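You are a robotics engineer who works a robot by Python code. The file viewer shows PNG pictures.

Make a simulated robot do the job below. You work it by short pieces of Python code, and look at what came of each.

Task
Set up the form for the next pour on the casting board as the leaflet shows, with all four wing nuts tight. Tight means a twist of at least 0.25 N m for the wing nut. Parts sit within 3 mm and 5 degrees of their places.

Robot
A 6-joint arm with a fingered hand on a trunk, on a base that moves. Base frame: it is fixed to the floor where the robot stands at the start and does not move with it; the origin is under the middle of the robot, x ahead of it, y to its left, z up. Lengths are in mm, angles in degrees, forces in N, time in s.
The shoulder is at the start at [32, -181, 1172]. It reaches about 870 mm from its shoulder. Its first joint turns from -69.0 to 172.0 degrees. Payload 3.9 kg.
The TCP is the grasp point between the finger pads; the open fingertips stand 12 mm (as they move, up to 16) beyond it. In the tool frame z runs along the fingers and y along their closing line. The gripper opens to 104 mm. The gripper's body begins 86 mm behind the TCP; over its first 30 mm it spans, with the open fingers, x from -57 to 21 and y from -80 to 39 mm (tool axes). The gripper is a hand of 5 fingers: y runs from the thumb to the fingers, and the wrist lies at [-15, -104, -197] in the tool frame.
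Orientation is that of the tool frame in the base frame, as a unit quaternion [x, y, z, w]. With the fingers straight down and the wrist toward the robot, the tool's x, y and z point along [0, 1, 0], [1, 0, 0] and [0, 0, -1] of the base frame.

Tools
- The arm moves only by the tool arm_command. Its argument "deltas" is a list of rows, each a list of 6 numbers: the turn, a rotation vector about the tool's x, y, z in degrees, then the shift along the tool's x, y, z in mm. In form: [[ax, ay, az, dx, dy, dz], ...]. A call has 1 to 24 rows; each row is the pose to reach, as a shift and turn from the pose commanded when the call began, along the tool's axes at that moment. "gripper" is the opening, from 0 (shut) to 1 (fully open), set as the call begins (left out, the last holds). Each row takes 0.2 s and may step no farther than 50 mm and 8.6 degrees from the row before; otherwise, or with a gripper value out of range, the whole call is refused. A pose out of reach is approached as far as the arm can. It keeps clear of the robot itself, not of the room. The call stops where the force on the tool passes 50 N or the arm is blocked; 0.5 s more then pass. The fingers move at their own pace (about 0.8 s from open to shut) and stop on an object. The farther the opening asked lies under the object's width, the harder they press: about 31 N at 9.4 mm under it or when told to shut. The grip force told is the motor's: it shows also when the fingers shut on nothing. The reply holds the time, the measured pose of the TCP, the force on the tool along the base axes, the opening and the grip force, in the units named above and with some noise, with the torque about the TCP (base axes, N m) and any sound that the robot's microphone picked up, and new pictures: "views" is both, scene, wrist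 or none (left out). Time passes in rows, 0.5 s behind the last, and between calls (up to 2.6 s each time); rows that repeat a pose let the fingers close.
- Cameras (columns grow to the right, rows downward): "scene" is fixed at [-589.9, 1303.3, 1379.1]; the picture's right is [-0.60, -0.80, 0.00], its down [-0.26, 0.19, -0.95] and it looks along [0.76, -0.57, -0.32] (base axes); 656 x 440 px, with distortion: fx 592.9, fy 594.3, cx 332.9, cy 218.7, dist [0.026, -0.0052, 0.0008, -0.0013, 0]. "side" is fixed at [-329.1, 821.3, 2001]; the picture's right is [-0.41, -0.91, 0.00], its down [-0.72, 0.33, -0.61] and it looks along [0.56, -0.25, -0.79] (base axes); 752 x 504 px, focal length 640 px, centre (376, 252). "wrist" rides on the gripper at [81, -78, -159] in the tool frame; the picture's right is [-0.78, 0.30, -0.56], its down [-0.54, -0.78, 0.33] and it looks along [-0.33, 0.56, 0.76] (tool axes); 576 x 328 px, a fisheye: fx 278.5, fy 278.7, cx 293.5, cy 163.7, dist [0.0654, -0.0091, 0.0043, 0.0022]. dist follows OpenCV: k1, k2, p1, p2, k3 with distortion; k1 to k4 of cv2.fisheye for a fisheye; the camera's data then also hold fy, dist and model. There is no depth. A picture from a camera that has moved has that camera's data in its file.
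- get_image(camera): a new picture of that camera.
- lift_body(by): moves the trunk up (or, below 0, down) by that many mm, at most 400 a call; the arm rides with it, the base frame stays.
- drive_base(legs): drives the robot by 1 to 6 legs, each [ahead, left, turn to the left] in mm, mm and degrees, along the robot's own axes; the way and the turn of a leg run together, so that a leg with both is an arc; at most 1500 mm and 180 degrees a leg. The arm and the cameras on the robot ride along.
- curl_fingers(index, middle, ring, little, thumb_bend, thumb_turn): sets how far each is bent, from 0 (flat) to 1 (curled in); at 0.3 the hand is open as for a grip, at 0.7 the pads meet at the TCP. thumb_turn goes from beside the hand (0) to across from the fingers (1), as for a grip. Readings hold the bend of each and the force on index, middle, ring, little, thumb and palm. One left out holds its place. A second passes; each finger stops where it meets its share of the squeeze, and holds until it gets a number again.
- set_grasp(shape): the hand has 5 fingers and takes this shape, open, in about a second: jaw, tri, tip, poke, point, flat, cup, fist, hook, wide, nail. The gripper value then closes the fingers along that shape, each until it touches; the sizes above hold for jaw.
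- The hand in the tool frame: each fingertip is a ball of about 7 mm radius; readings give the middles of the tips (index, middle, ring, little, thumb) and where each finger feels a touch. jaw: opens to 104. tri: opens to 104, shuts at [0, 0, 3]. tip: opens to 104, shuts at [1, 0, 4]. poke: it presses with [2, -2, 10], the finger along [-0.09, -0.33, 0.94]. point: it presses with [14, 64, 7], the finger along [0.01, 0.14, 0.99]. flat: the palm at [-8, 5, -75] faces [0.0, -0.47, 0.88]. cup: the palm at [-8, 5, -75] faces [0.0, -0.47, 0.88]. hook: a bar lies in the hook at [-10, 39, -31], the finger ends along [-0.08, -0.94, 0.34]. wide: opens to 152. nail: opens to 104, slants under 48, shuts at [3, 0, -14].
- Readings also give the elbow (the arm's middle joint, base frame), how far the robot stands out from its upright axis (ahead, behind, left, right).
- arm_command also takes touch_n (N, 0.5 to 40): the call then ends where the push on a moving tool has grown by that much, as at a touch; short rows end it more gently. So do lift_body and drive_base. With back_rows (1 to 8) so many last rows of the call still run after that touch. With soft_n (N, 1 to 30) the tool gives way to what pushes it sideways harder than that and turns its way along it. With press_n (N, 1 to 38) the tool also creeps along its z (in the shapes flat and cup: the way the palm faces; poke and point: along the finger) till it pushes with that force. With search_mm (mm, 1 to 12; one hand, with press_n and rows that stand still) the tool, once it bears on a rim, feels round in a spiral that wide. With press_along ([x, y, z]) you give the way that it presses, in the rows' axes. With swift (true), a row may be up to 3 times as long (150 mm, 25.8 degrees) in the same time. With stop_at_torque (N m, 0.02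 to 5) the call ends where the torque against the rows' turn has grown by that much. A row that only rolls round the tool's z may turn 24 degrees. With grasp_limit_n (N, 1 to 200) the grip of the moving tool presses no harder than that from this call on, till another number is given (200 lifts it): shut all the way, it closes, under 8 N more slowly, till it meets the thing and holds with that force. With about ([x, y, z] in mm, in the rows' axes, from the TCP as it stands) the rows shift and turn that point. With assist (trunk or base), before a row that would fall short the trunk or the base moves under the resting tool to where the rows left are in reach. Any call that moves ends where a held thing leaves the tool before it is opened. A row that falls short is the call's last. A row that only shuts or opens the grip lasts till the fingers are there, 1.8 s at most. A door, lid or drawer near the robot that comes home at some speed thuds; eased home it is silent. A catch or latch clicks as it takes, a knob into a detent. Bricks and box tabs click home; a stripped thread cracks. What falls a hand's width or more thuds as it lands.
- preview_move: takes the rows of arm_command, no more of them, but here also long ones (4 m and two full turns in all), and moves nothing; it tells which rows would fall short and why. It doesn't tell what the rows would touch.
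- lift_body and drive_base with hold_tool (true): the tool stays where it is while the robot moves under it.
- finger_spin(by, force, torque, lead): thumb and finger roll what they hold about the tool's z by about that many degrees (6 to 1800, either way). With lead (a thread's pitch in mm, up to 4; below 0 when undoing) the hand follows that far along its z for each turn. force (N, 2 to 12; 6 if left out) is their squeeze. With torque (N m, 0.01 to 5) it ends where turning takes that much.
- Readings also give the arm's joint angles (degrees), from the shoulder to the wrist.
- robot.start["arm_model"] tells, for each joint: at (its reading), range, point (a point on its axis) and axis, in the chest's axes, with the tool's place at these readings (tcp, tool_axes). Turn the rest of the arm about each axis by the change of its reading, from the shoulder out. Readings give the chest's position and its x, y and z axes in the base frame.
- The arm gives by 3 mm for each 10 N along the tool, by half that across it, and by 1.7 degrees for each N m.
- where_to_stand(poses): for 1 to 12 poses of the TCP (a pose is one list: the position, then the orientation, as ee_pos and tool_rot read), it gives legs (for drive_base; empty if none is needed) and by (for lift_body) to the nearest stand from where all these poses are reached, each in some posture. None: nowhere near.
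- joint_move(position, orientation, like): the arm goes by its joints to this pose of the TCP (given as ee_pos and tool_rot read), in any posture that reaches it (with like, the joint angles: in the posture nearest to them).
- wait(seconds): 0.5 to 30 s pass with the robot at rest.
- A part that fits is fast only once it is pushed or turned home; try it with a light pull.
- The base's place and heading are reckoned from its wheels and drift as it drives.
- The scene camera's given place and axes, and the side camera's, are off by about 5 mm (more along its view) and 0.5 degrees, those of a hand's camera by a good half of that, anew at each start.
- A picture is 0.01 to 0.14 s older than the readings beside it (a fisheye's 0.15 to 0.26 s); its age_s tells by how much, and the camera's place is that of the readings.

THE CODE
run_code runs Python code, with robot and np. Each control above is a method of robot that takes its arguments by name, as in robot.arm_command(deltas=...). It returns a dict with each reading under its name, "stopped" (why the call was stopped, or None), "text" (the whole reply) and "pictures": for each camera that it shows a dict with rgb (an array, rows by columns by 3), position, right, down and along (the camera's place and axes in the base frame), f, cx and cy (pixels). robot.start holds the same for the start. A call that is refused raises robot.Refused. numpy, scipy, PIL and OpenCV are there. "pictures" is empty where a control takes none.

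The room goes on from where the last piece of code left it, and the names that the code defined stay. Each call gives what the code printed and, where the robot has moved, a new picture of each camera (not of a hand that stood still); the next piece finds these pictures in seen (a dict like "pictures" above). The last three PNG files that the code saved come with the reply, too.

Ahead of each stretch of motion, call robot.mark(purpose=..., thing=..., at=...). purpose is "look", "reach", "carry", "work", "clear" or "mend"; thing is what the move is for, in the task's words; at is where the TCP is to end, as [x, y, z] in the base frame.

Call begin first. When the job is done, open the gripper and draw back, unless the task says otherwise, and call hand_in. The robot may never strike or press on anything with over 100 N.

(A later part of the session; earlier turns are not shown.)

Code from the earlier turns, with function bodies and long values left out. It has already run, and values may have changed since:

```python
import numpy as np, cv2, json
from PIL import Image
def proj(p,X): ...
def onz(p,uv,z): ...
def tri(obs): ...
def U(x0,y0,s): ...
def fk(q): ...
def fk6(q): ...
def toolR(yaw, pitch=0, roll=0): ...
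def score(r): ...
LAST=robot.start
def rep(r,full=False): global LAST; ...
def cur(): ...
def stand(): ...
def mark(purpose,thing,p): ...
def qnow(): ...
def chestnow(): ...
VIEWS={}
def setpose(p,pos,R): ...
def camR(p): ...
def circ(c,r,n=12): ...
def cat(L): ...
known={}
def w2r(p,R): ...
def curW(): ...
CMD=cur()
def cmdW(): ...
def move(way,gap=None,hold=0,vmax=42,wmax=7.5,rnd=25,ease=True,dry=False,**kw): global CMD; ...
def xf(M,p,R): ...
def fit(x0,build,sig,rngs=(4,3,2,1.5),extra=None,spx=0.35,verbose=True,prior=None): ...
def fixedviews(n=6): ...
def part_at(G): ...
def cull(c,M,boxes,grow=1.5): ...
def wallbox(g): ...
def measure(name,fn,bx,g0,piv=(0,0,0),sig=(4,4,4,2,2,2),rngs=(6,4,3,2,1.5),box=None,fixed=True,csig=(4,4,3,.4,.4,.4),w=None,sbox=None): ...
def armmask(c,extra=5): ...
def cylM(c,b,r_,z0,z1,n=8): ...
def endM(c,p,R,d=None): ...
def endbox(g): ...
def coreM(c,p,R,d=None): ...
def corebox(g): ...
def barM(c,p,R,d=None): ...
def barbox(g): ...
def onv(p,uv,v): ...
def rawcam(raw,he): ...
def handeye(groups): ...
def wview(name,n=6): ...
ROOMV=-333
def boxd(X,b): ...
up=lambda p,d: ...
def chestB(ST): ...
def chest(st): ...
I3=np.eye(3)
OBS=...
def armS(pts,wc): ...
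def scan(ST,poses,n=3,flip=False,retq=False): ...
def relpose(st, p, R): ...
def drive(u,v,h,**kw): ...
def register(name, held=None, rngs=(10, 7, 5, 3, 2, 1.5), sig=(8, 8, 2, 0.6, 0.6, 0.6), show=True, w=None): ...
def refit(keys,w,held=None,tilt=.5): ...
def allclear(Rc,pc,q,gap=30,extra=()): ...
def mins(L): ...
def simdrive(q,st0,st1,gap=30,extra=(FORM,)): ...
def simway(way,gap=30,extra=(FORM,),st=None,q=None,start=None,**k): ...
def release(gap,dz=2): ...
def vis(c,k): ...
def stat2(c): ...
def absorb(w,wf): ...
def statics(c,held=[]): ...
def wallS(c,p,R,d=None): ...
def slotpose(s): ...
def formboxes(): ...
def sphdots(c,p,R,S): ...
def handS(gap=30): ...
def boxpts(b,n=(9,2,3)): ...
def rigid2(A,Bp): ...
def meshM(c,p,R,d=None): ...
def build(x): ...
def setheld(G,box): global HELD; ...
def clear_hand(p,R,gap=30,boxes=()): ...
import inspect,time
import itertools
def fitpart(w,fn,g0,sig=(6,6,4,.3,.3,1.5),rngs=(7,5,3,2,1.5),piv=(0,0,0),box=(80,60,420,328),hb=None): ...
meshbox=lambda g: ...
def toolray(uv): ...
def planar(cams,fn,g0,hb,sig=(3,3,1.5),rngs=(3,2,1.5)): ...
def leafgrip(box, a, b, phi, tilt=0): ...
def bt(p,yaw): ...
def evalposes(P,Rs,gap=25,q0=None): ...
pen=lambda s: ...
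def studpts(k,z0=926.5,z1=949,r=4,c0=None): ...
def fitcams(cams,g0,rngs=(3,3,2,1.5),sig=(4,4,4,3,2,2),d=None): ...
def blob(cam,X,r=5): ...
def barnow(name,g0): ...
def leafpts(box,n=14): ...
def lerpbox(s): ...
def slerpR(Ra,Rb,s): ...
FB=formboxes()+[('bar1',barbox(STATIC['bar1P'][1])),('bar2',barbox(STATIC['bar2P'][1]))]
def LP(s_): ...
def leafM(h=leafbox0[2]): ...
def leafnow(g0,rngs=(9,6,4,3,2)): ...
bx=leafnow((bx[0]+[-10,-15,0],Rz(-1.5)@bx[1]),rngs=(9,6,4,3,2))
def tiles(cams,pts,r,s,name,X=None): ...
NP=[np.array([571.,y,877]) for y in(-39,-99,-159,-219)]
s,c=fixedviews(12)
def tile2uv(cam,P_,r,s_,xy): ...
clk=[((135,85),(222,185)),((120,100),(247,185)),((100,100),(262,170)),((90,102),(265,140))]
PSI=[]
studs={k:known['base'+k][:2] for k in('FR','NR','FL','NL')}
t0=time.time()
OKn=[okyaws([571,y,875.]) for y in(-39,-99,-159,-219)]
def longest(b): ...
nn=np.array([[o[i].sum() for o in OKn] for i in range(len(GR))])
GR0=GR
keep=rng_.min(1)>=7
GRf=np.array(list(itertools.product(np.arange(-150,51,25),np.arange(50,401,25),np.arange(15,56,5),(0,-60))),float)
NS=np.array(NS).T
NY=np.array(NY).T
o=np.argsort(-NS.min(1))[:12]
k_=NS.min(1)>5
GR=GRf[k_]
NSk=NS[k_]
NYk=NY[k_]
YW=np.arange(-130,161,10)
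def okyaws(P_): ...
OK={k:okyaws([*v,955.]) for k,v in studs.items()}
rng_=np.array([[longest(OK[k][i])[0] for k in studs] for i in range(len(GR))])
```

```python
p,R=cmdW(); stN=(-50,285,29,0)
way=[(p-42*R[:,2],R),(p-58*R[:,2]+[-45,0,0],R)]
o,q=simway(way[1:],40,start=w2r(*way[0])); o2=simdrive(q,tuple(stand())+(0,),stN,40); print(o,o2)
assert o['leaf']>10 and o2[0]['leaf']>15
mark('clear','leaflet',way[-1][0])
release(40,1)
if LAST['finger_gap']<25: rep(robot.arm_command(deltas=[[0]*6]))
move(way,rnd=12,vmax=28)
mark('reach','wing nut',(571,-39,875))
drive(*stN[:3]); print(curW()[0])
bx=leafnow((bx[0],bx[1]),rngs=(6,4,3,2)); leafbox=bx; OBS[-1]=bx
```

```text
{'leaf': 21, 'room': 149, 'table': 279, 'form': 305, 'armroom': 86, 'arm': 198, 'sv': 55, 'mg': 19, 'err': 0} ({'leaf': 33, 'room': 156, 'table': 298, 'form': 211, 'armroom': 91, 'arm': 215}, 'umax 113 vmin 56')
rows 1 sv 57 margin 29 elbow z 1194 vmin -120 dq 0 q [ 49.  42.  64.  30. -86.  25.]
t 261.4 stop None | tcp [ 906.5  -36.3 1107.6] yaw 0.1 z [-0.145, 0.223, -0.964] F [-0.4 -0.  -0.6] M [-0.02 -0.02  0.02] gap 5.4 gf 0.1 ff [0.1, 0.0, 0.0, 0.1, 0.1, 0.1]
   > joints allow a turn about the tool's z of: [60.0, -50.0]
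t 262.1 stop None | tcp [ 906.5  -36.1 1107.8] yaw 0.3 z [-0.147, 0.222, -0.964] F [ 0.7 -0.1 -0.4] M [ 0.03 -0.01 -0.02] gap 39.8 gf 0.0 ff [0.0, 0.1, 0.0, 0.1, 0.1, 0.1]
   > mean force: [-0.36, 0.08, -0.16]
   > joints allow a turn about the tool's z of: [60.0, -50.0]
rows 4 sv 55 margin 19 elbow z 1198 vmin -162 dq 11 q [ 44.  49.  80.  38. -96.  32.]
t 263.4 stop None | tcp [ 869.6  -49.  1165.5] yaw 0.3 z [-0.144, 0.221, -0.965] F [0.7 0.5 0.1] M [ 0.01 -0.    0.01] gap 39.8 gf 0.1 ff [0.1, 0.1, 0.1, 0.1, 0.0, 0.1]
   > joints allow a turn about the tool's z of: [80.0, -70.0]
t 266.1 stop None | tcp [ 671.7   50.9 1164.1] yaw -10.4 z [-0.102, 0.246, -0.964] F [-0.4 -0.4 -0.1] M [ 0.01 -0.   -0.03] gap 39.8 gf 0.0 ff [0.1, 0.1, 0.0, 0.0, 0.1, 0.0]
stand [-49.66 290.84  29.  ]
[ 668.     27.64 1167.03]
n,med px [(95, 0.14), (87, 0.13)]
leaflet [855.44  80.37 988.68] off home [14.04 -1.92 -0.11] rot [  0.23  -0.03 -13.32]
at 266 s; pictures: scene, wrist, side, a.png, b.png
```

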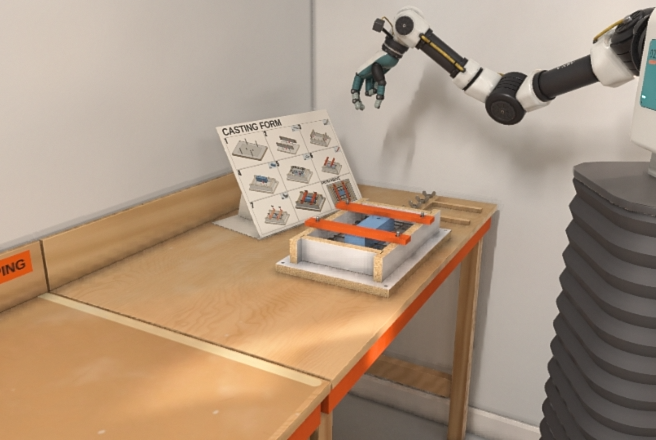

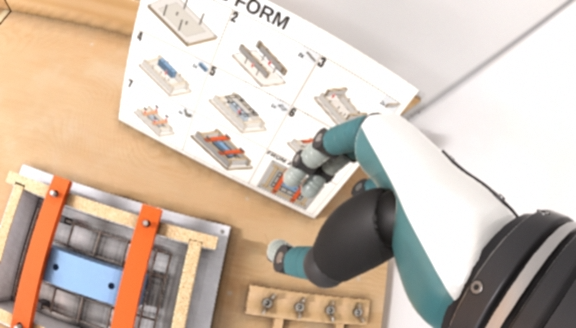

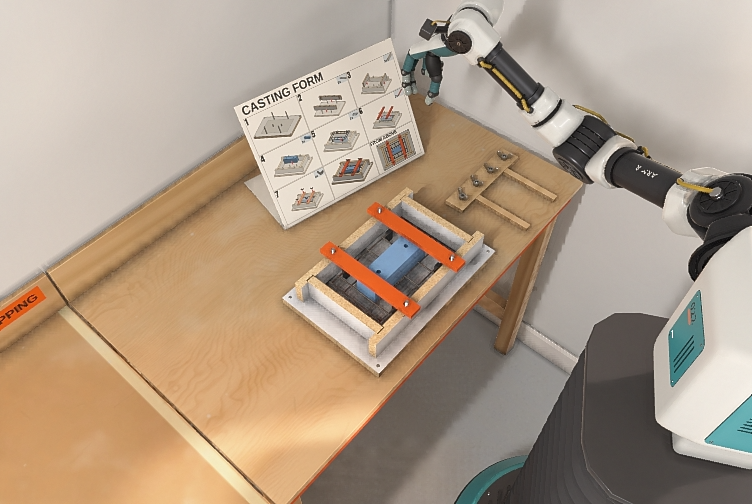

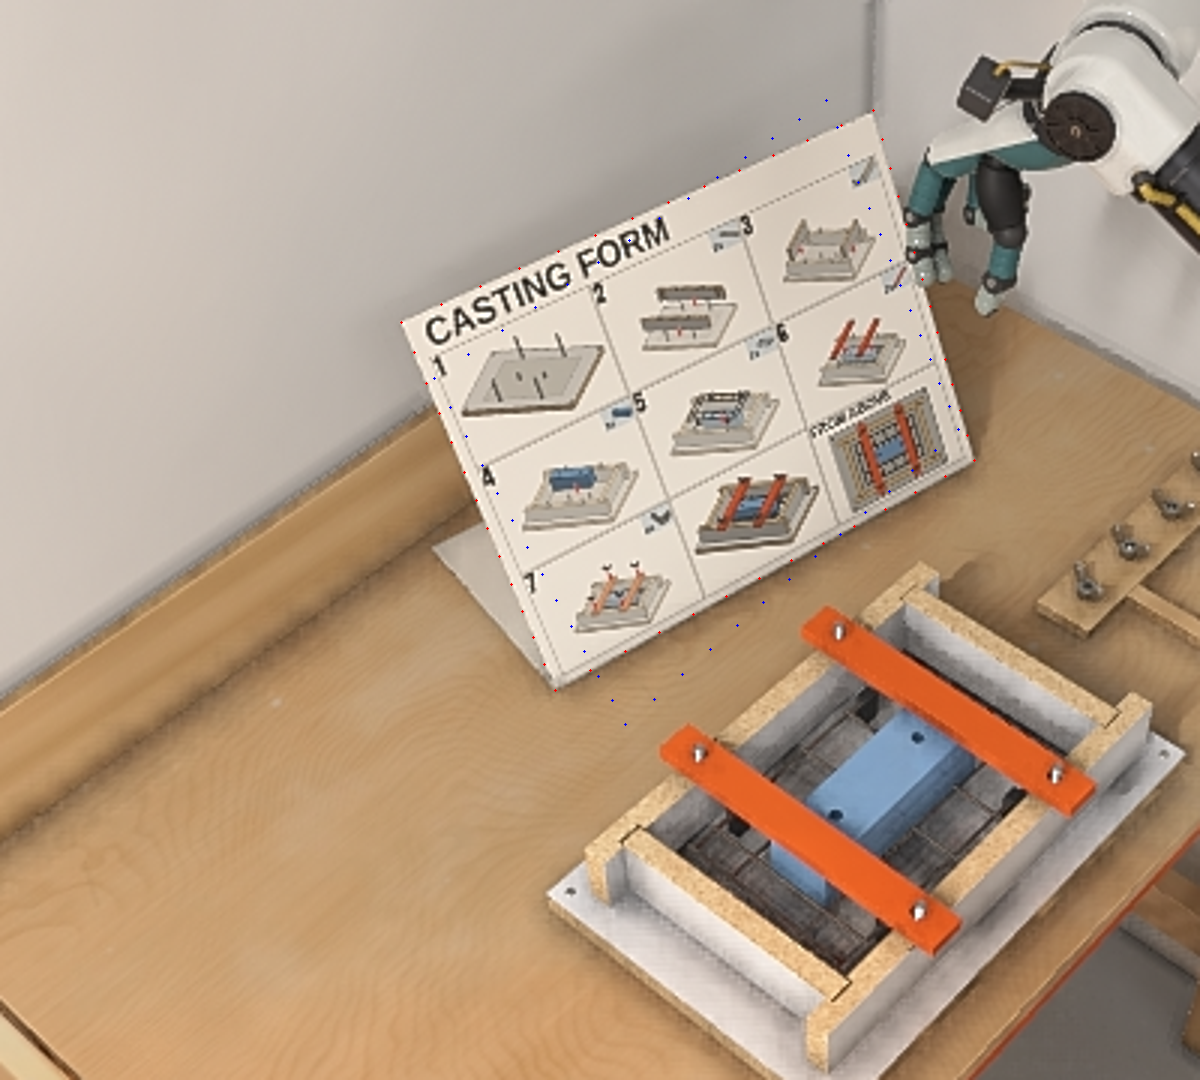

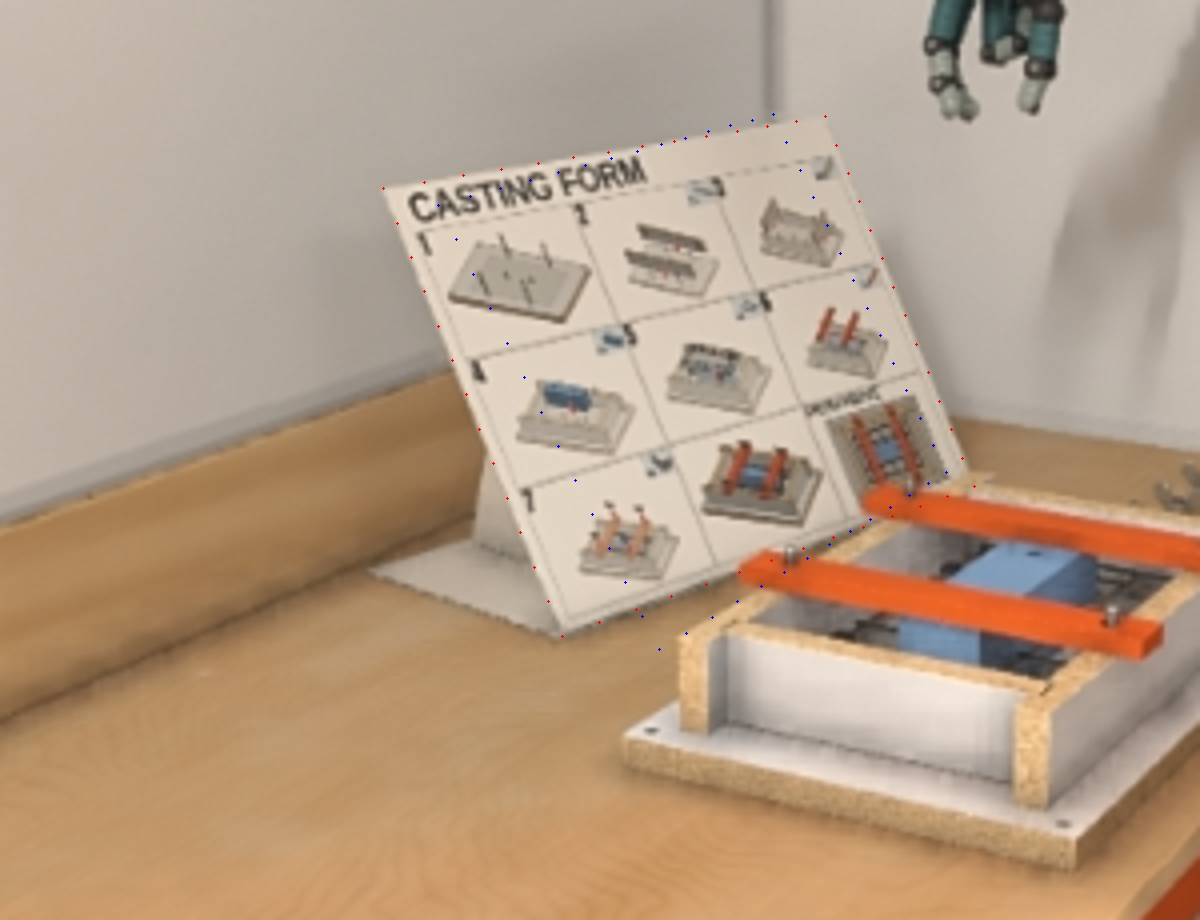

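```python
wf=register('v76',rngs=(10,7,5,3,2,1.5),sig=(12,12,3,.6,.6,1),show=False)
yw=66; pn=np.array([570.5,-39.3,875.5])
way=[(np.array([590,-25,1000.]),toolR(45)),(up(pn,38),toolR(yw))]
o,q=simway(way+[(pn,toolR(yw))],34,extra=FB); print(o,q)
assert o['sv']>30 and o['mg']>4 and o['eR']>20
move(way,gap=34,hold=3,rnd=30)
w=wview('v77'); wf=register('v77',w=w,sig=(5,5,2,.5,.5,.6),rngs=(7,5,3,2,1.5))
tiles([wf],NP[:1],35,800,'b.png')
```

```text
n,med px [(340, 0.2)]
reg: tcp shift [-2.6  3.7  2.6] rot [-0.57  0.24 -0.21] OFF [ -0.67 -16.59   5.31] [-0.04 -0.04 -1.57]
{'leaf': 127, 'room': 135, 'table': 9, 'far': 70, 'near': 126, 'eR': 78, 'eL': 377, 'coreP': 152, 'sFL': 309, 'sFR': 164, 'sNL': 331, 'sNR': 199, 'bar1': 295, 'bar2': 146, 'armroom': 126, 'arm': 167, 'sv': 32, 'mg': 20, 'err': 0} [ 19.69  52.21  50.94  84.39 -72.56 -76.31]
rows 15 sv 32 margin 22 elbow z 1170 vmin -126 dq 14 q [ 15.  57.  60.  89. -72. -69.]
t 269.3 stop None | tcp [578.  -22.  909.2] yaw 67.7 z [-0.004, -0.0, -1.0] F [-0.5 -0.6  0. ] M [-0.   -0.01  0.02] gap 35.4 gf 0.0 ff [0.0, 0.0, 0.1, 0.0, 0.0, 0.0]
   > mean force: [-0.03, 0.12, 0.02]
   > joints allow a turn about the tool's z of: [200.0, -20.0]
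n,med px [(158, 0.24)]
reg: tcp shift [-0.8 -4.4 -5.1] rot [0.57 0.4  0.5 ] OFF [ -3.8  -21.21   0.2 ] [-0.04 -0.04 -1.07]
at 269 s; pictures: scene, wrist, side, a.png, b.png
```

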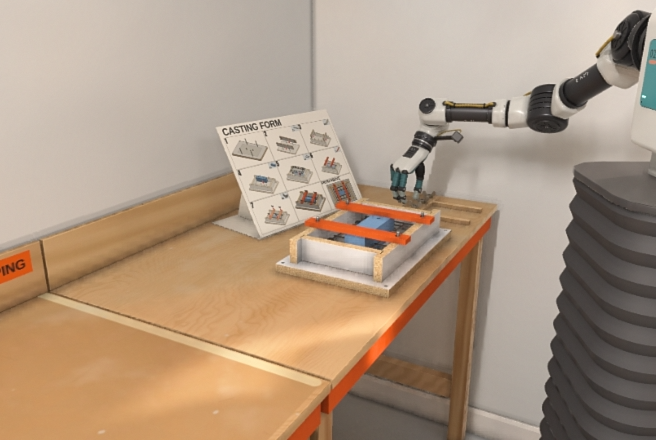

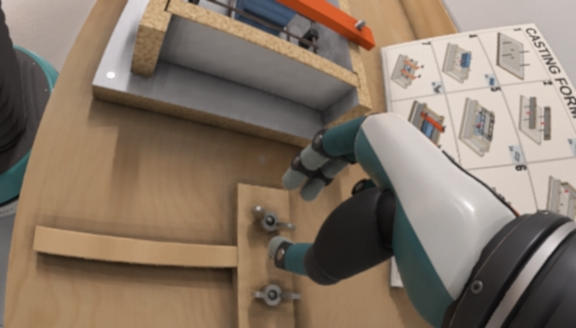

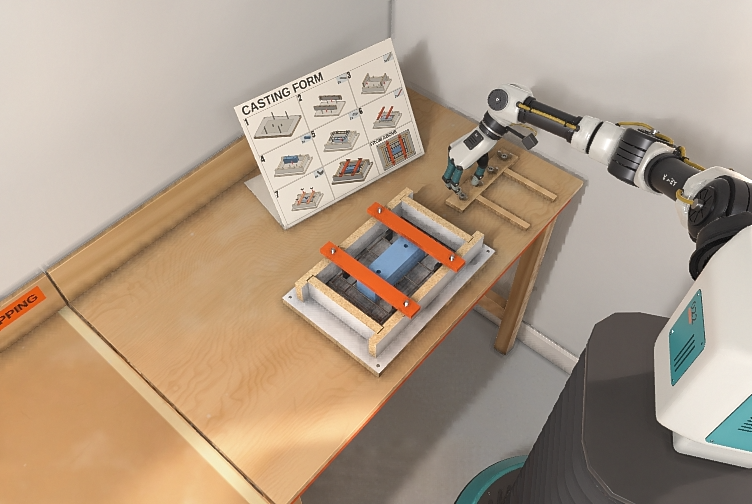

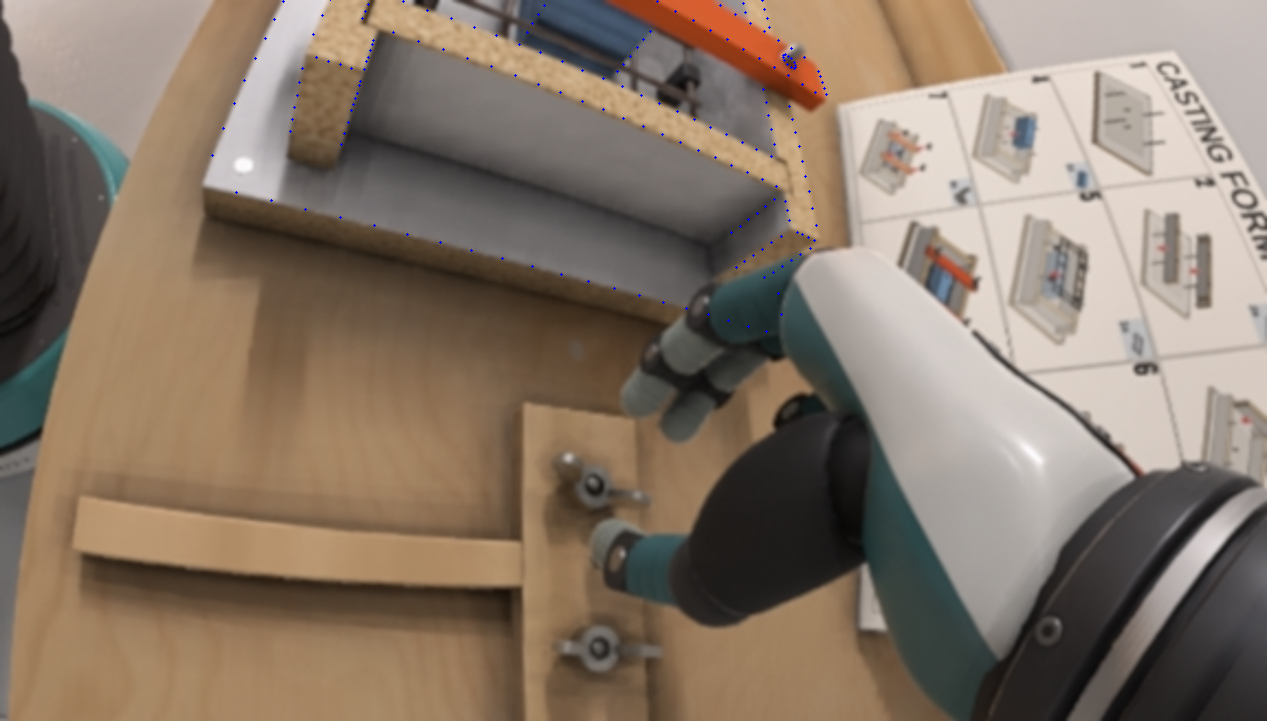

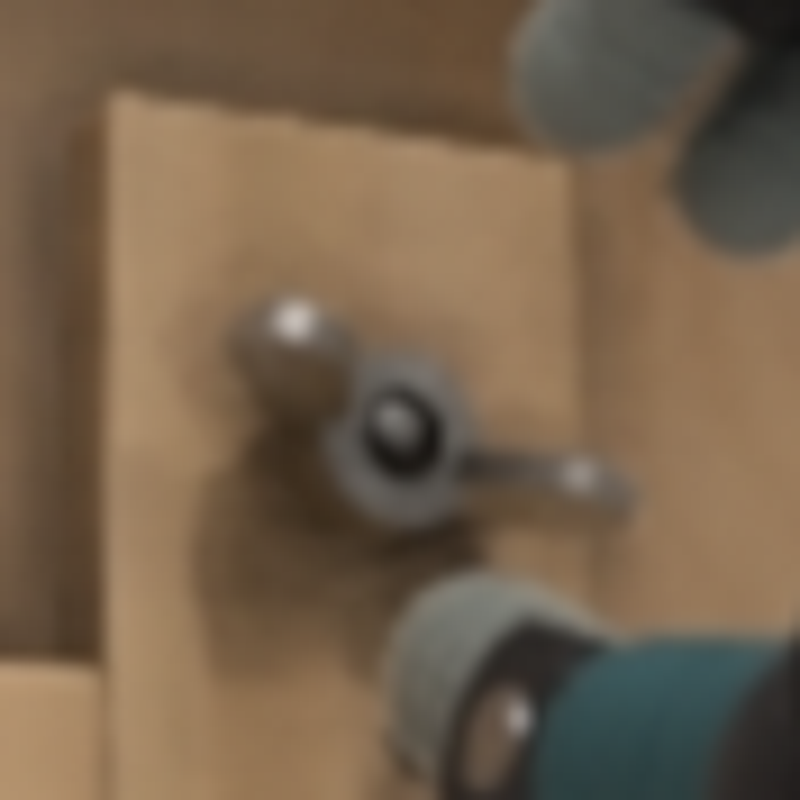

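```python
s,c=fixedviews(12); wf=VIEWS['v77']
def ringfit(cam,P0,r0=4.1,r1=8.3,free=True,rngs=(3,2,1.5)):
    def build(x): return [(cam,xf(cat([circ((0,0,0),r0+x[2]),circ((0,0,0),r1+x[3])]),np.array(P0)+[x[0],x[1],0],I3))]
    x,sd=fit(np.zeros(4),build,[2,2]+([.6,.6] if free else [.01,.01]),rngs=rngs,verbose=False); return np.array(P0)+[x[0],x[1],0],r0+x[2],r1+x[3]
ob=[]
for k,clk_ in (('v27',(182,172)),('v28',(192,493-330))):
    cam=VIEWS[k]; uv=tile2uv(cam,NP[0],30,330,clk_); P0=onz(cam,uv,875); r=ringfit(cam,P0); print(k,r); ob.append((cam,proj(cam,r[0])[0]))
uv=tile2uv(wf,NP[0],35,800,(401,434)); r=ringfit(wf,onz(wf,uv,875)); print('v77',r); ob.append((wf,proj(wf,r[0])[0]))
ob.append((s,tile2uv(s,NP[0],30,330,(172,171))))
print(tri(ob)); print(tri(ob[2:])); print(tri(ob[:3]))
P2=onz(wf,U(0,0,2.2)(600,649),875); r2=ringfit(wf,P2); print(r2); print(tri([(wf,proj(wf,r2[0])[0]),(s,tile2uv(s,NP[1],30,330,(172,178))),(VIEWS['v12'],tile2uv(VIEWS['v12'],NP[1],30,330,(168,170)))]))
```

```text
v27 (array([570.8 , -41.63, 875.  ]), np.float64(4.298932055398683), np.float64(7.890487764306784))
v28 (array([572.67, -41.67, 875.  ]), np.float64(4.293573661191192), np.float64(7.907651568446448))
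v77 (array([571.91, -40.78, 875.  ]), np.float64(4.3191510202889924), np.float64(7.784833226341692))
(array([571.67, -41.48, 875.31]), [array([ 0.3, -1.1]), array([-1.3,  1.5]), array([-0.1,  0.8]), array([-0.1,  0. ])])
(array([571.16, -41.05, 876.16]), [array([-0.1, -0. ]), array([-0., -0.])])
(array([571.75, -41.38, 875.1 ]), [array([ 0.3, -1.3]), array([-1.3,  1.2]), array([-0.1,  0.7])])
(array([572.33, -99.4 , 875.  ]), np.float64(4.291157646392866), np.float64(7.757859227180003))
(array([571.6 , -99.35, 876.54]), [array([0.1, 0.1]), array([ 0. , -0.1]), array([0.1, 0.2])])
at 269 s; pictures: none, as the robot has not moved
```

```python
A_,B_=[onz(wf,tile2uv(wf,NP[0],35,800,x),888) for x in((295,322),(580,475))]; d=B_-A_; psi=np.degrees(np.arctan2(d[1],d[0])); print(A_,B_,psi)
pn=onz(wf,proj(wf,r[0])[0],876); pT,RT=curW(); err=pT-cmdW()[0]; print(pn,pT,err)
yw=67.5; R=toolR(yw); tgt=pn-.3*R[:,1]-err*[.5,.5,0]
move([(np.array([*tgt[:2],900]),R),(np.array([*tgt[:2],882]),R)],vmax=10,rnd=3)
move([(np.array([*tgt[:2],871]),R)],vmax=2,ease=False,touch_n=2)
print(curW()[0])
w=wview('v78'); tiles([w],[pn],35,800,'b.png',X=[(xf(cat([circ((0,0,0),4.3,24),circ((0,0,0),7.8,24)]),pn,I3)[0],(255,0,0))])
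```

```text
[554.83 -35.34 888.  ] [581.96 -46.14 888.  ] -21.710789690050067
[571.36 -41.01 876.  ] [569.16 -43.61 909.58] [-0.54  0.13  1.19]
Traceback (most recent call last):
  File "code24", line 41, in move
    seq=plan(way,vmax,wmax,rnd,ease); seq+=[seq[-1]]*hold; c=check(seq); print(c)
                                                             ~~~~~^^^^^
  File "code24", line 35, in check
    qn,e,sv=ik6(Rc.T@(p-pc),Rc.T@R,q,25); dq=max(dq,np.abs(qn-q).max()); q=qn
            ~~~^^^^^^^^^^^^^^^^^^^^^^^^^
  File "code8", line 29, in ik6
    tp,tR,pts,ax,wc=fk6(q)
                    ~~~^^^
  File "code8", line 19, in fk6
    pts.append(R@P0[i]+t); ax.append(R@AX0[i])
               ~^~~~~~
ValueError: matmul: Input operand 1 does not have enough dimensions (has 0, gufunc core with signature (n?,k),(k,m?)->(n?,m?) requires 1)
at 269 s; pictures: none, as the robot has not moved
```

```python
import types,dis
def gl(code):
    o={i.argval for i in dis.get_instructions(code) if i.opname=='LOAD_GLOBAL'}
    for k in code.co_consts:
        if isinstance(k,types.CodeType): o|=gl(k)
    return o
use={}
for n,f in list(globals().items()):
    if isinstance(f,types.FunctionType) and f.__code__.co_filename.startswith('code'):
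        for x in gl(f.__code__):
            if x in globals() and not isinstance(globals()[x],(types.FunctionType,types.ModuleType,type)): use.setdefault(x,[]).append(n)
for k,v in use.items(): print(k,np.shape(globals()[k]) if isinstance(globals()[k],np.ndarray) else type(globals()[k]).__name__,v[:6])
import linecache; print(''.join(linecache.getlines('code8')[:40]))
```

```text
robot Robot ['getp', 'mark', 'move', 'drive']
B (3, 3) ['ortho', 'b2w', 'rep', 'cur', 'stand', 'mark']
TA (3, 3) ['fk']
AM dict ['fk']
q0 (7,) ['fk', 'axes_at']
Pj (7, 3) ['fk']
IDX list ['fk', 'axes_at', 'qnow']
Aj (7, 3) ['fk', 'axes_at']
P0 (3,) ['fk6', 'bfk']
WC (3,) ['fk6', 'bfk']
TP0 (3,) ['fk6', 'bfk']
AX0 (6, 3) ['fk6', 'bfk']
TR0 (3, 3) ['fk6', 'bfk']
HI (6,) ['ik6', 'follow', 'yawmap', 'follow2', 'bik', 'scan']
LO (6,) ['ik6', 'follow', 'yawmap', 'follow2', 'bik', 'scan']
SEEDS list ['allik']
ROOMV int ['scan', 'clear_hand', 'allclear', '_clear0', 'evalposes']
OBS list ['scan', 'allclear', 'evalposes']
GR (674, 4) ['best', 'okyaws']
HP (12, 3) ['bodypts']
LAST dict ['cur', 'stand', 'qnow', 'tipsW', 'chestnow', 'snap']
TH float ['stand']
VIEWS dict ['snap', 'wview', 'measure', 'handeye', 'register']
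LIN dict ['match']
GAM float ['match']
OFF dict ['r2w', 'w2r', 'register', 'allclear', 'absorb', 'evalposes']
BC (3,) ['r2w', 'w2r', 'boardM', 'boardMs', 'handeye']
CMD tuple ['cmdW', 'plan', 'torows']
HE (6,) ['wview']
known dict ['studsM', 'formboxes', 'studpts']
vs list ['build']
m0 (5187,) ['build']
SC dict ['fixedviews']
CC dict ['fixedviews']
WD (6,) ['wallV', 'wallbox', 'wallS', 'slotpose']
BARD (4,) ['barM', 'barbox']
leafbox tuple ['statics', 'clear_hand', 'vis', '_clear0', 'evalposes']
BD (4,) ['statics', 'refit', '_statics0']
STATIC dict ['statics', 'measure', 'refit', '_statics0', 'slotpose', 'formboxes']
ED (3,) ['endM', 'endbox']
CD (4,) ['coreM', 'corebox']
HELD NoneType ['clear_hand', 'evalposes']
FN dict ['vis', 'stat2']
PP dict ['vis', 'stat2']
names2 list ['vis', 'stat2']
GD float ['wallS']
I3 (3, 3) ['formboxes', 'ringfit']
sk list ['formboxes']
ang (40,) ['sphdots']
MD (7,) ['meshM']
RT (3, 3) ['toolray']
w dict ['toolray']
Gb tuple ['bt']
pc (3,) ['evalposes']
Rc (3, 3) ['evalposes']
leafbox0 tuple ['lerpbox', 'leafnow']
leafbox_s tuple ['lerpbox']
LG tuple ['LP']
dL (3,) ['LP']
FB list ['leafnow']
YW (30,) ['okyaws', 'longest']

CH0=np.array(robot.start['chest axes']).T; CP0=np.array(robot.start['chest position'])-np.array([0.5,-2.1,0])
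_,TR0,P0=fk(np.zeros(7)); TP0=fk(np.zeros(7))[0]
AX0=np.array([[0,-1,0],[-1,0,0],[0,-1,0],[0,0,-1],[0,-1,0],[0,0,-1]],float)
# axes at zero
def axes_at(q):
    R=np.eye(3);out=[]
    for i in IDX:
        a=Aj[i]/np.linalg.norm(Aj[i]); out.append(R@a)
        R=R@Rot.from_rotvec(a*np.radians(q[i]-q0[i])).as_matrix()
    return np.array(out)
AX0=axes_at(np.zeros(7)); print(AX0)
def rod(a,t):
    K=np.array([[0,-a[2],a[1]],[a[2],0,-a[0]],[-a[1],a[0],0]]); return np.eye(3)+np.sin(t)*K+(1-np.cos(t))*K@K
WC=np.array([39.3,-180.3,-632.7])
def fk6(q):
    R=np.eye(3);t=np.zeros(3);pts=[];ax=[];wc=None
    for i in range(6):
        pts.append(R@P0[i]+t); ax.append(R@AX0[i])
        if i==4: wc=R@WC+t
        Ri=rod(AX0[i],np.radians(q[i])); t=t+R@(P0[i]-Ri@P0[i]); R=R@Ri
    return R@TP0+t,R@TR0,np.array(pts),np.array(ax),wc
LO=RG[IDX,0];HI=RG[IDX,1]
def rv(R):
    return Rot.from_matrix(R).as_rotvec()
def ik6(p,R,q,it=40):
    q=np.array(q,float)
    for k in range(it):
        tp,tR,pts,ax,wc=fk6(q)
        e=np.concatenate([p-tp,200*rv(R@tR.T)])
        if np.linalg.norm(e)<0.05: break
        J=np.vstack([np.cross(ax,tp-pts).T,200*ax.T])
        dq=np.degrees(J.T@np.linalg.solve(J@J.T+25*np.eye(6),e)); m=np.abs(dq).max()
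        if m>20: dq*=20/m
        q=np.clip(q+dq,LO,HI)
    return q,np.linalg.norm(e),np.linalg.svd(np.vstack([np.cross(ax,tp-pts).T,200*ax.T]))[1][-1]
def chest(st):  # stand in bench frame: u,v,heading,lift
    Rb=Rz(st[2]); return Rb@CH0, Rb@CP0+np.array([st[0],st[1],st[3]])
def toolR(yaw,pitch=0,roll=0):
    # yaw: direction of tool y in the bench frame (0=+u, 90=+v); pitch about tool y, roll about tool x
at 269 s; pictures: none, as the robot has not moved
```

```python
P0=fk(np.zeros(7))[2]
Rc,pc=chestnow(); tp=fk6(qnow())[0]; e_=Rc@tp+pc-cur()[0]; print(P0.shape,e_); assert np.linalg.norm(e_)<8
R=toolR(67.5)
move([(np.array([*tgt[:2],900]),R),(np.array([*tgt[:2],882]),R)],vmax=10,rnd=3)
move([(np.array([*tgt[:2],871]),R)],vmax=2,ease=False,touch_n=2)
print(curW()[0])
RING=cat([circ((0,0,0),4.3,24),circ((0,0,0),7.8,24)])
w=wview('v78'); tiles([w],[pn],35,800,'b.png',X=[(xf(RING,pn,I3)[0],(255,0,0))])
```

```text
(6, 3) [-1.87 -1.75 -0.34]
rows 4 sv 37 margin 41 elbow z 1156 vmin -72 dq 2 q [ 19.  53.  53.  85. -74. -75.]
t 270.4 stop None | tcp [580.7 -20.7 882.6] yaw 68.5 z [-0.006, 0.001, -1.0] F [-0.9 -0.   0.2] M [ 0.02 -0.01 -0.02] gap 35.4 gf 0.0 ff [0.1, 0.1, 0.0, 0.0, 0.0, 0.0]
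   > joints allow a turn about the tool's z of: [190.0, -10.0]
rows 6 sv 35 margin 41 elbow z 1153 vmin -72 dq 1 q [ 21.  52.  50.  83. -74. -77.]
t 272.1 stop stopped in row 6: the force on the tool changed by as much as was asked; the commanded pose now lies on the row's line, as far along as the tool got | tcp [579.2 -19.6 873.8] yaw 68.5 z [-0.004, -0.0, -1.0] F [-0.1 -0.   0. ] M [0.   0.01 0.02] gap 35.5 gf 0.1 ff [0.1, 0.2, 0.0, 0.1, 0.7, 0.0]
   > touch: [-, -, -, -, [4.1, -28.5, 11.9]]
   > joints allow a turn about the tool's z of: [190.0, -10.0]
   > stopped in row 6: the force on the tool changed by as much as was asked; the commanded pose now lies on the row's line, as far along as the tool got
[570.46 -41.25 874.18]
at 272 s; pictures: scene, wrist, side, b.png
```

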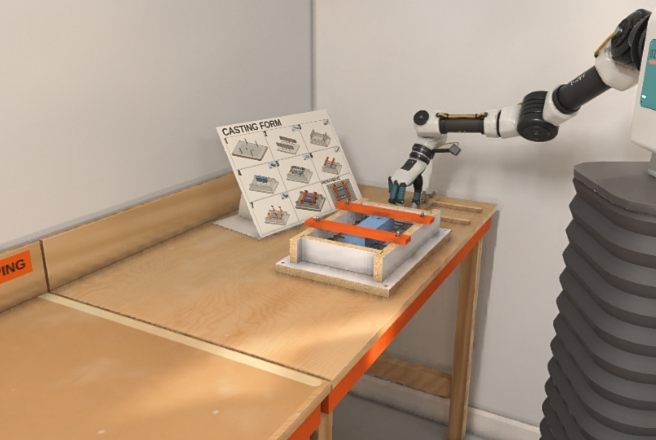

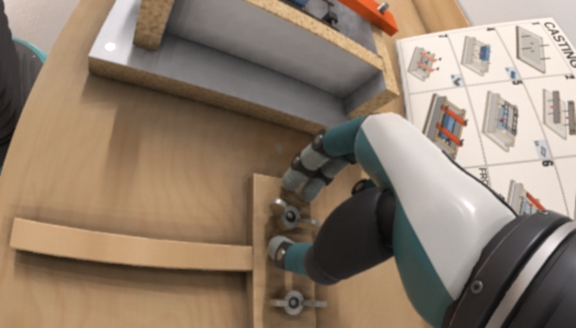

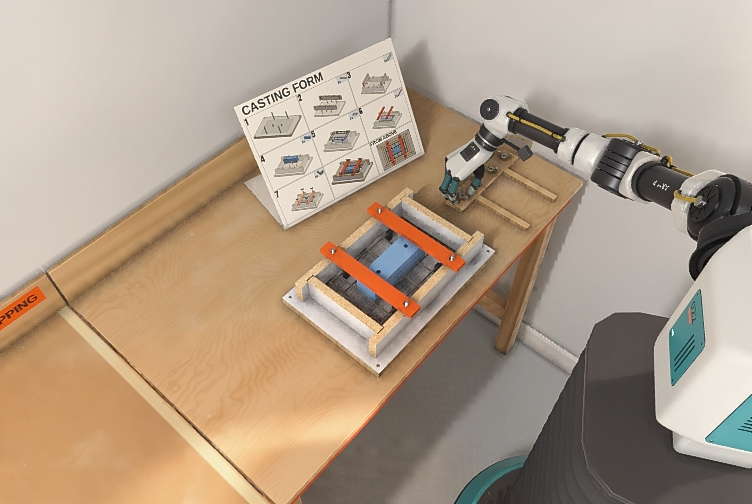

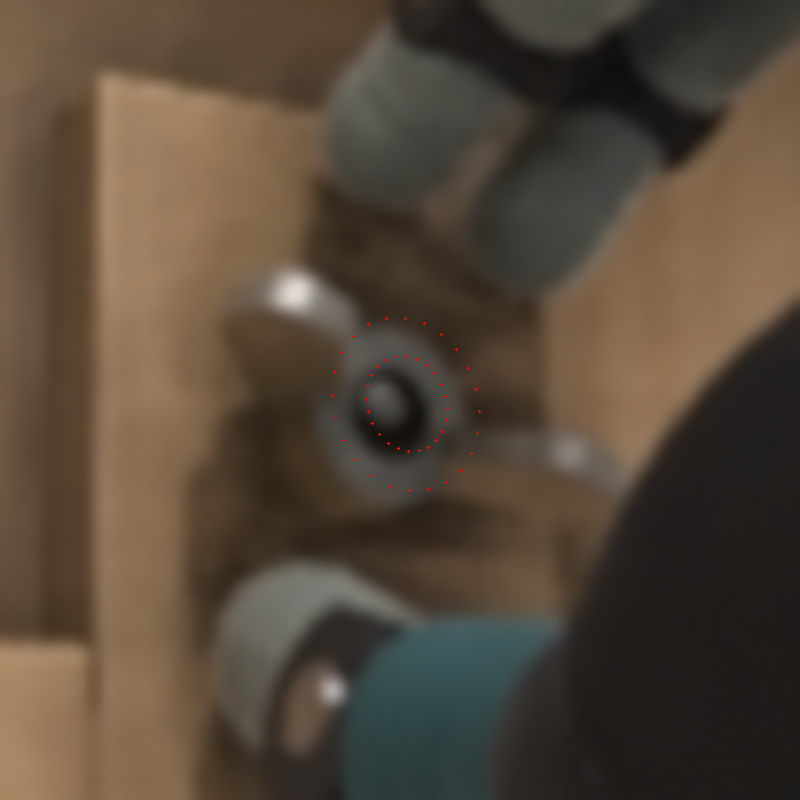

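```python
r=rep(robot.arm_command(deltas=[[0,0,0,0,0,-.4]]*5,gripper=0,grasp_limit_n=10)); CMD=(CMD[0]-.4*CMD[1][:,2],CMD[1]); print(r['fingertips'])
if r['grasp_force']<7: r=rep(robot.arm_command(deltas=[[0]*6]*3))
w=wview('v79'); tiles([w],[pn],35,800,'b.png')
```

```text
t 273.6 stop None | tcp [578.9 -19.3 874.2] yaw 68.5 z [-0.004, -0.0, -1.0] F [0.7 0.7 2.7] M [0.02 0.   0.  ] gap 9.2 gf 6.2 ff [2.8, 0.1, 0.1, 0.0, 0.9, 0.0]
   > mean force: [0.1, -0.1, 1.45]
   > touch: [[5.9, 8.3, 9.1], -, -, -, [-0.3, -10.0, 2.4]]
   > joints allow a turn about the tool's z of: [190.0, -10.0]
[[8.7, 7.7, 4.5], [-8.0, 9.7, 3.7], [-24.5, -6.7, -55.1], [-35.9, -7.8, -61.5], [0.1, -15.2, 2.6]]
t 274.7 stop None | tcp [578.8 -19.6 874.1] yaw 68.5 z [-0.004, -0.0, -1.0] F [0.6 0.5 1.1] M [-0.01 -0.02  0.  ] gap 6.4 gf 7.6 ff [3.5, 5.1, 0.0, 0.1, 7.6, 0.0]
   > mean force: [-0.05, 0.17, 1.2]
   > touch: [[7.0, 5.8, 3.3], [-6.2, 3.9, 4.0], -, -, [1.7, -8.3, 2.5]]
   > joints allow a turn about the tool's z of: [190.0, -10.0]
at 275 s; pictures: scene, wrist, side, b.png
```

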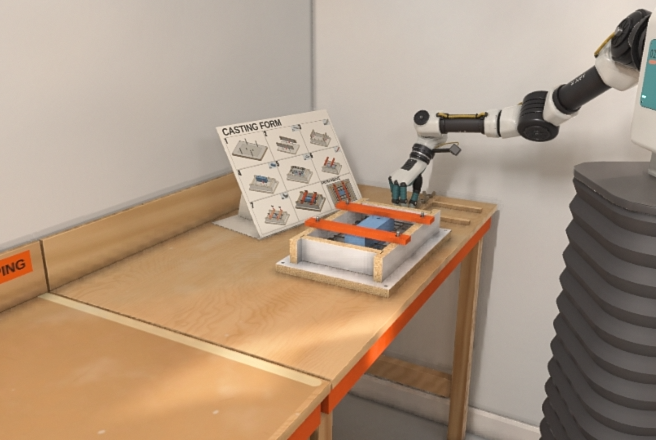

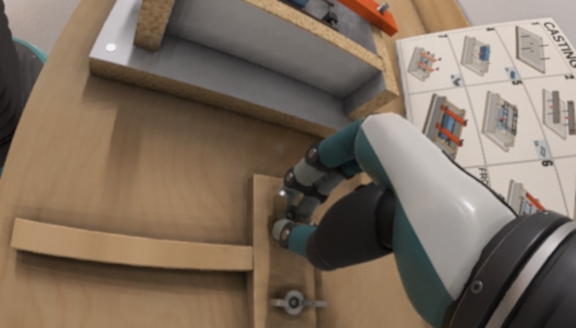

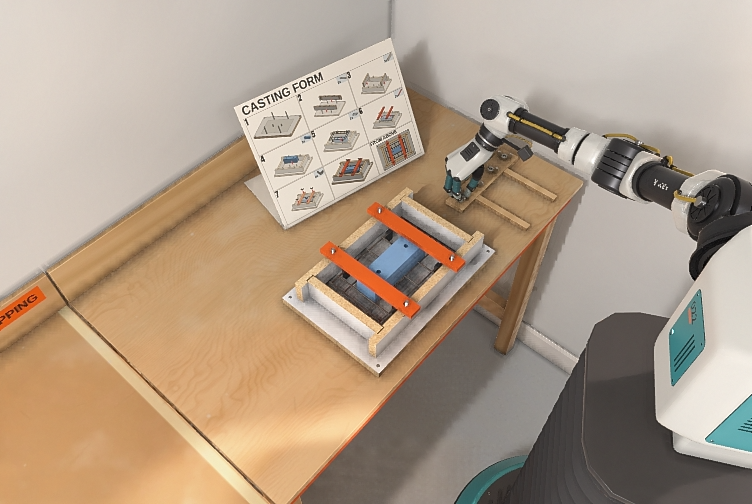

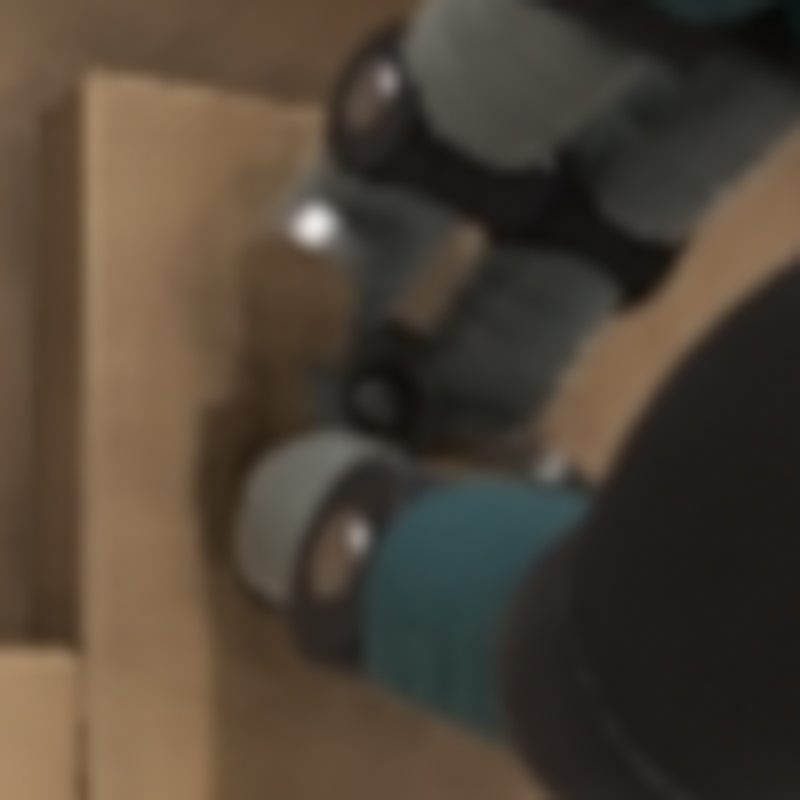

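```python
p,R=cmdW(); mark('carry','wing nut',(651,170,961))
move([(up(p,24),R)],vmax=6,hold=3); print(LAST['fingertips'])
w=wview('v80',10); s,c=fixedviews(12); pT,RT=curW()
def gam(cam,g_=.6):
    o=dict(cam); o['rgb']=(255*(cam['rgb']/255.)**g_).astype(np.uint8); return o
def tiles3(cams,P_,r=30,s_=440,name='b.png',X=None):
    ims=[]
    for cam in cams: tiles([cam],[P_],r,s_,name,X); ims.append(np.array(Image.open(name)))
    Image.fromarray(np.hstack(ims)).save(name)
tiles3([gam(w),gam(s),gam(c)],pT)
```

```text
rows 8 sv 37 margin 41 elbow z 1155 vmin -72 dq 2 q [ 17.  55.  58.  87. -74. -71.]
t 276.5 stop None | tcp [579.5 -19.3 898.7] yaw 68.5 z [-0.004, -0.0, -1.0] F [ 0.2 -0.4 -0.4] M [0.   0.01 0.02] gap 5.2 gf 8.5 ff [3.8, 6.2, 0.0, 0.1, 7.8, 0.0]
   > mean force: [0.4, 0.26, -0.13]
   > touch: [[4.9, 5.5, 4.8], [-6.3, 3.4, 3.9], -, -, [1.0, -8.7, 3.0]]
   > joints allow a turn about the tool's z of: [200.0, -10.0]
[[8.1, 9.0, 3.6], [-9.1, 8.4, 3.4], [-25.2, -4.8, -66.6], [-36.7, -5.0, -70.9], [-0.4, -13.0, 3.1]]
at 277 s; pictures: scene, wrist, side, b.png
```

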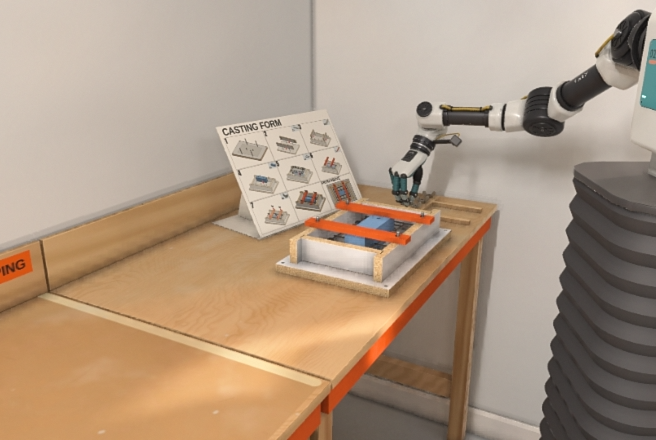

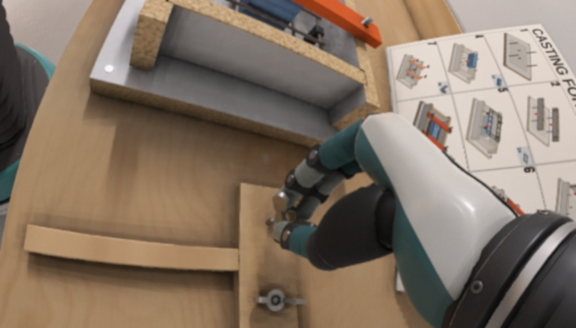

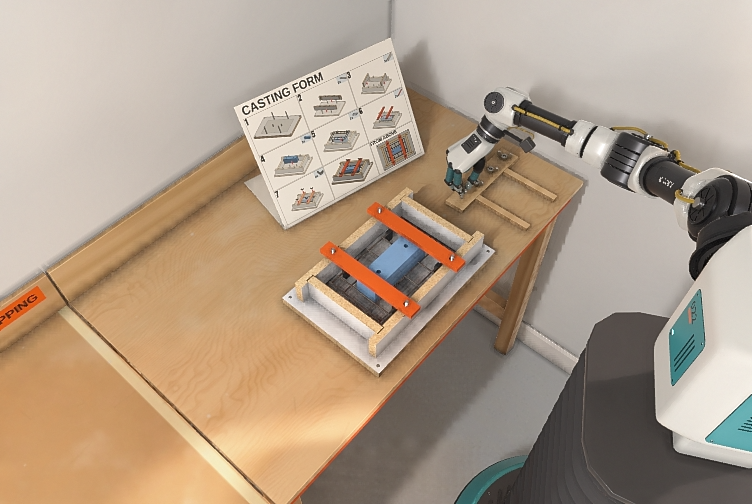

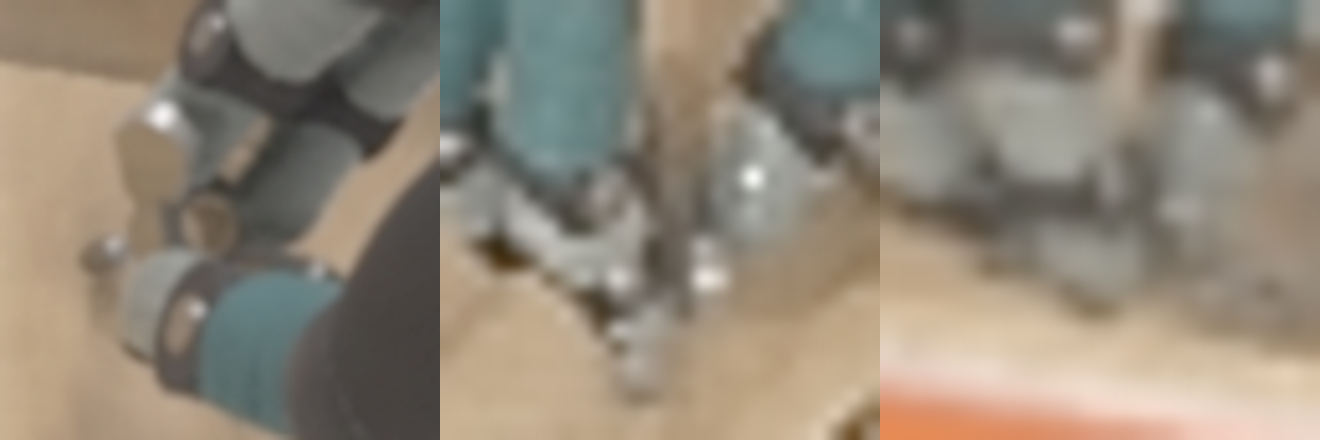

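```python
def toolcam(w_):
    # the wrist camera in the tool frame
    pT,RT=curW(); w0=wview('tmp',1); o=dict(w_); o['position']=RT.T@(w0['position']-pT)
    for k in('right','down','along'): o[k]=RT.T@np.array(w0[k])
    o.pop('mask',None); return o
TC=toolcam(VIEWS['v80']); print(TC['position'],[k for k in TC])
def tcam(name): o=dict(TC); o['rgb']=VIEWS[name]['rgb']; return o
tiles3([gam(tcam(k),.55) for k in('v78','v80')],np.zeros(3),26,660)
print(LAST['fingertips'],LAST['touch'])
```

```text
[  83.84  -78.86 -158.72] ['position', 'right', 'down', 'along', 'f', 'cx', 'cy', 'fy', 'dist', 'model', 'age_s', 'rgb', 'ee', 'q', 'tips', 'stand', '_R', 'raw']
[[8.1, 9.0, 3.6], [-9.1, 8.4, 3.4], [-25.2, -4.8, -66.6], [-36.7, -5.0, -70.9], [-0.4, -13.0, 3.1]] [[4.9, 5.5, 4.8], [-6.3, 3.4, 3.9], None, None, [1.0, -8.7, 3.0]]
at 277 s; pictures: b.png
```

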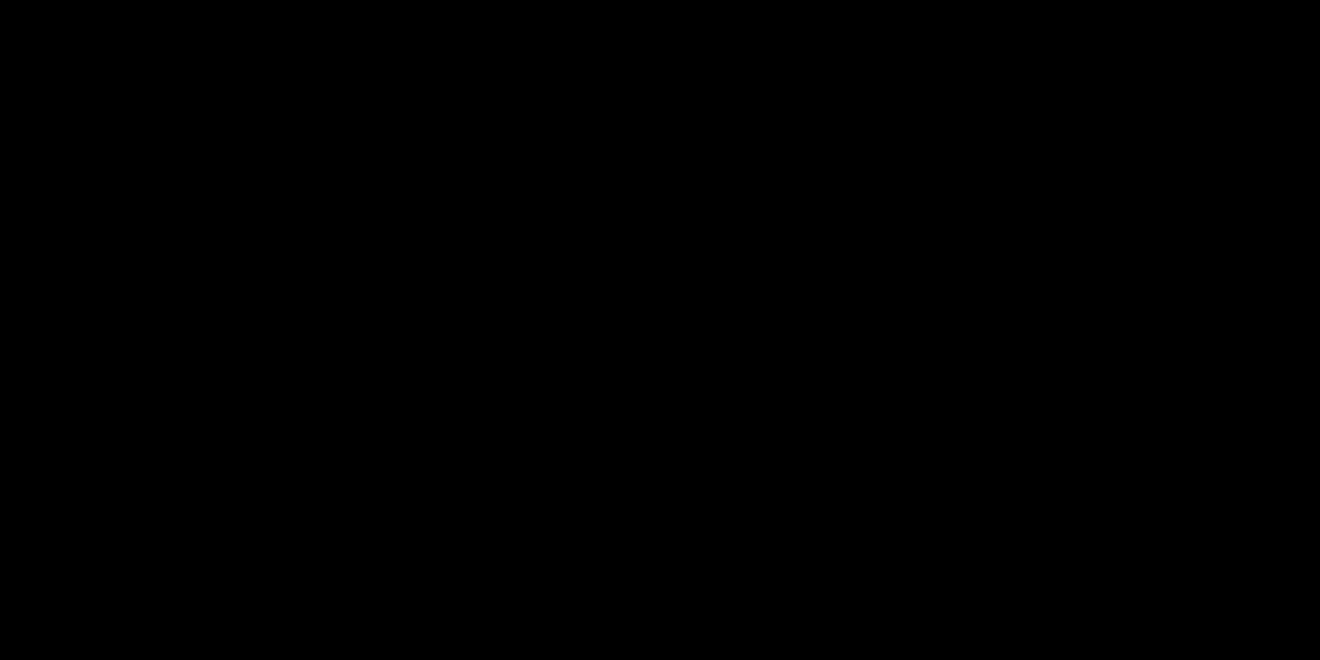

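```python
pT,RT=curW(); w0=wview('tmp',1); TC=setpose(dict(w0),RT.T@(w0['position']-pT),RT.T@camR(w0)); TC.pop('mask',None)
print(proj(TC,np.zeros(3)))
tiles3([gam(tcam(k),.55) for k in('v78','v80')],np.zeros(3),26,660)
```

```text
[[293.31 215.33]]
at 277 s; pictures: b.png
```

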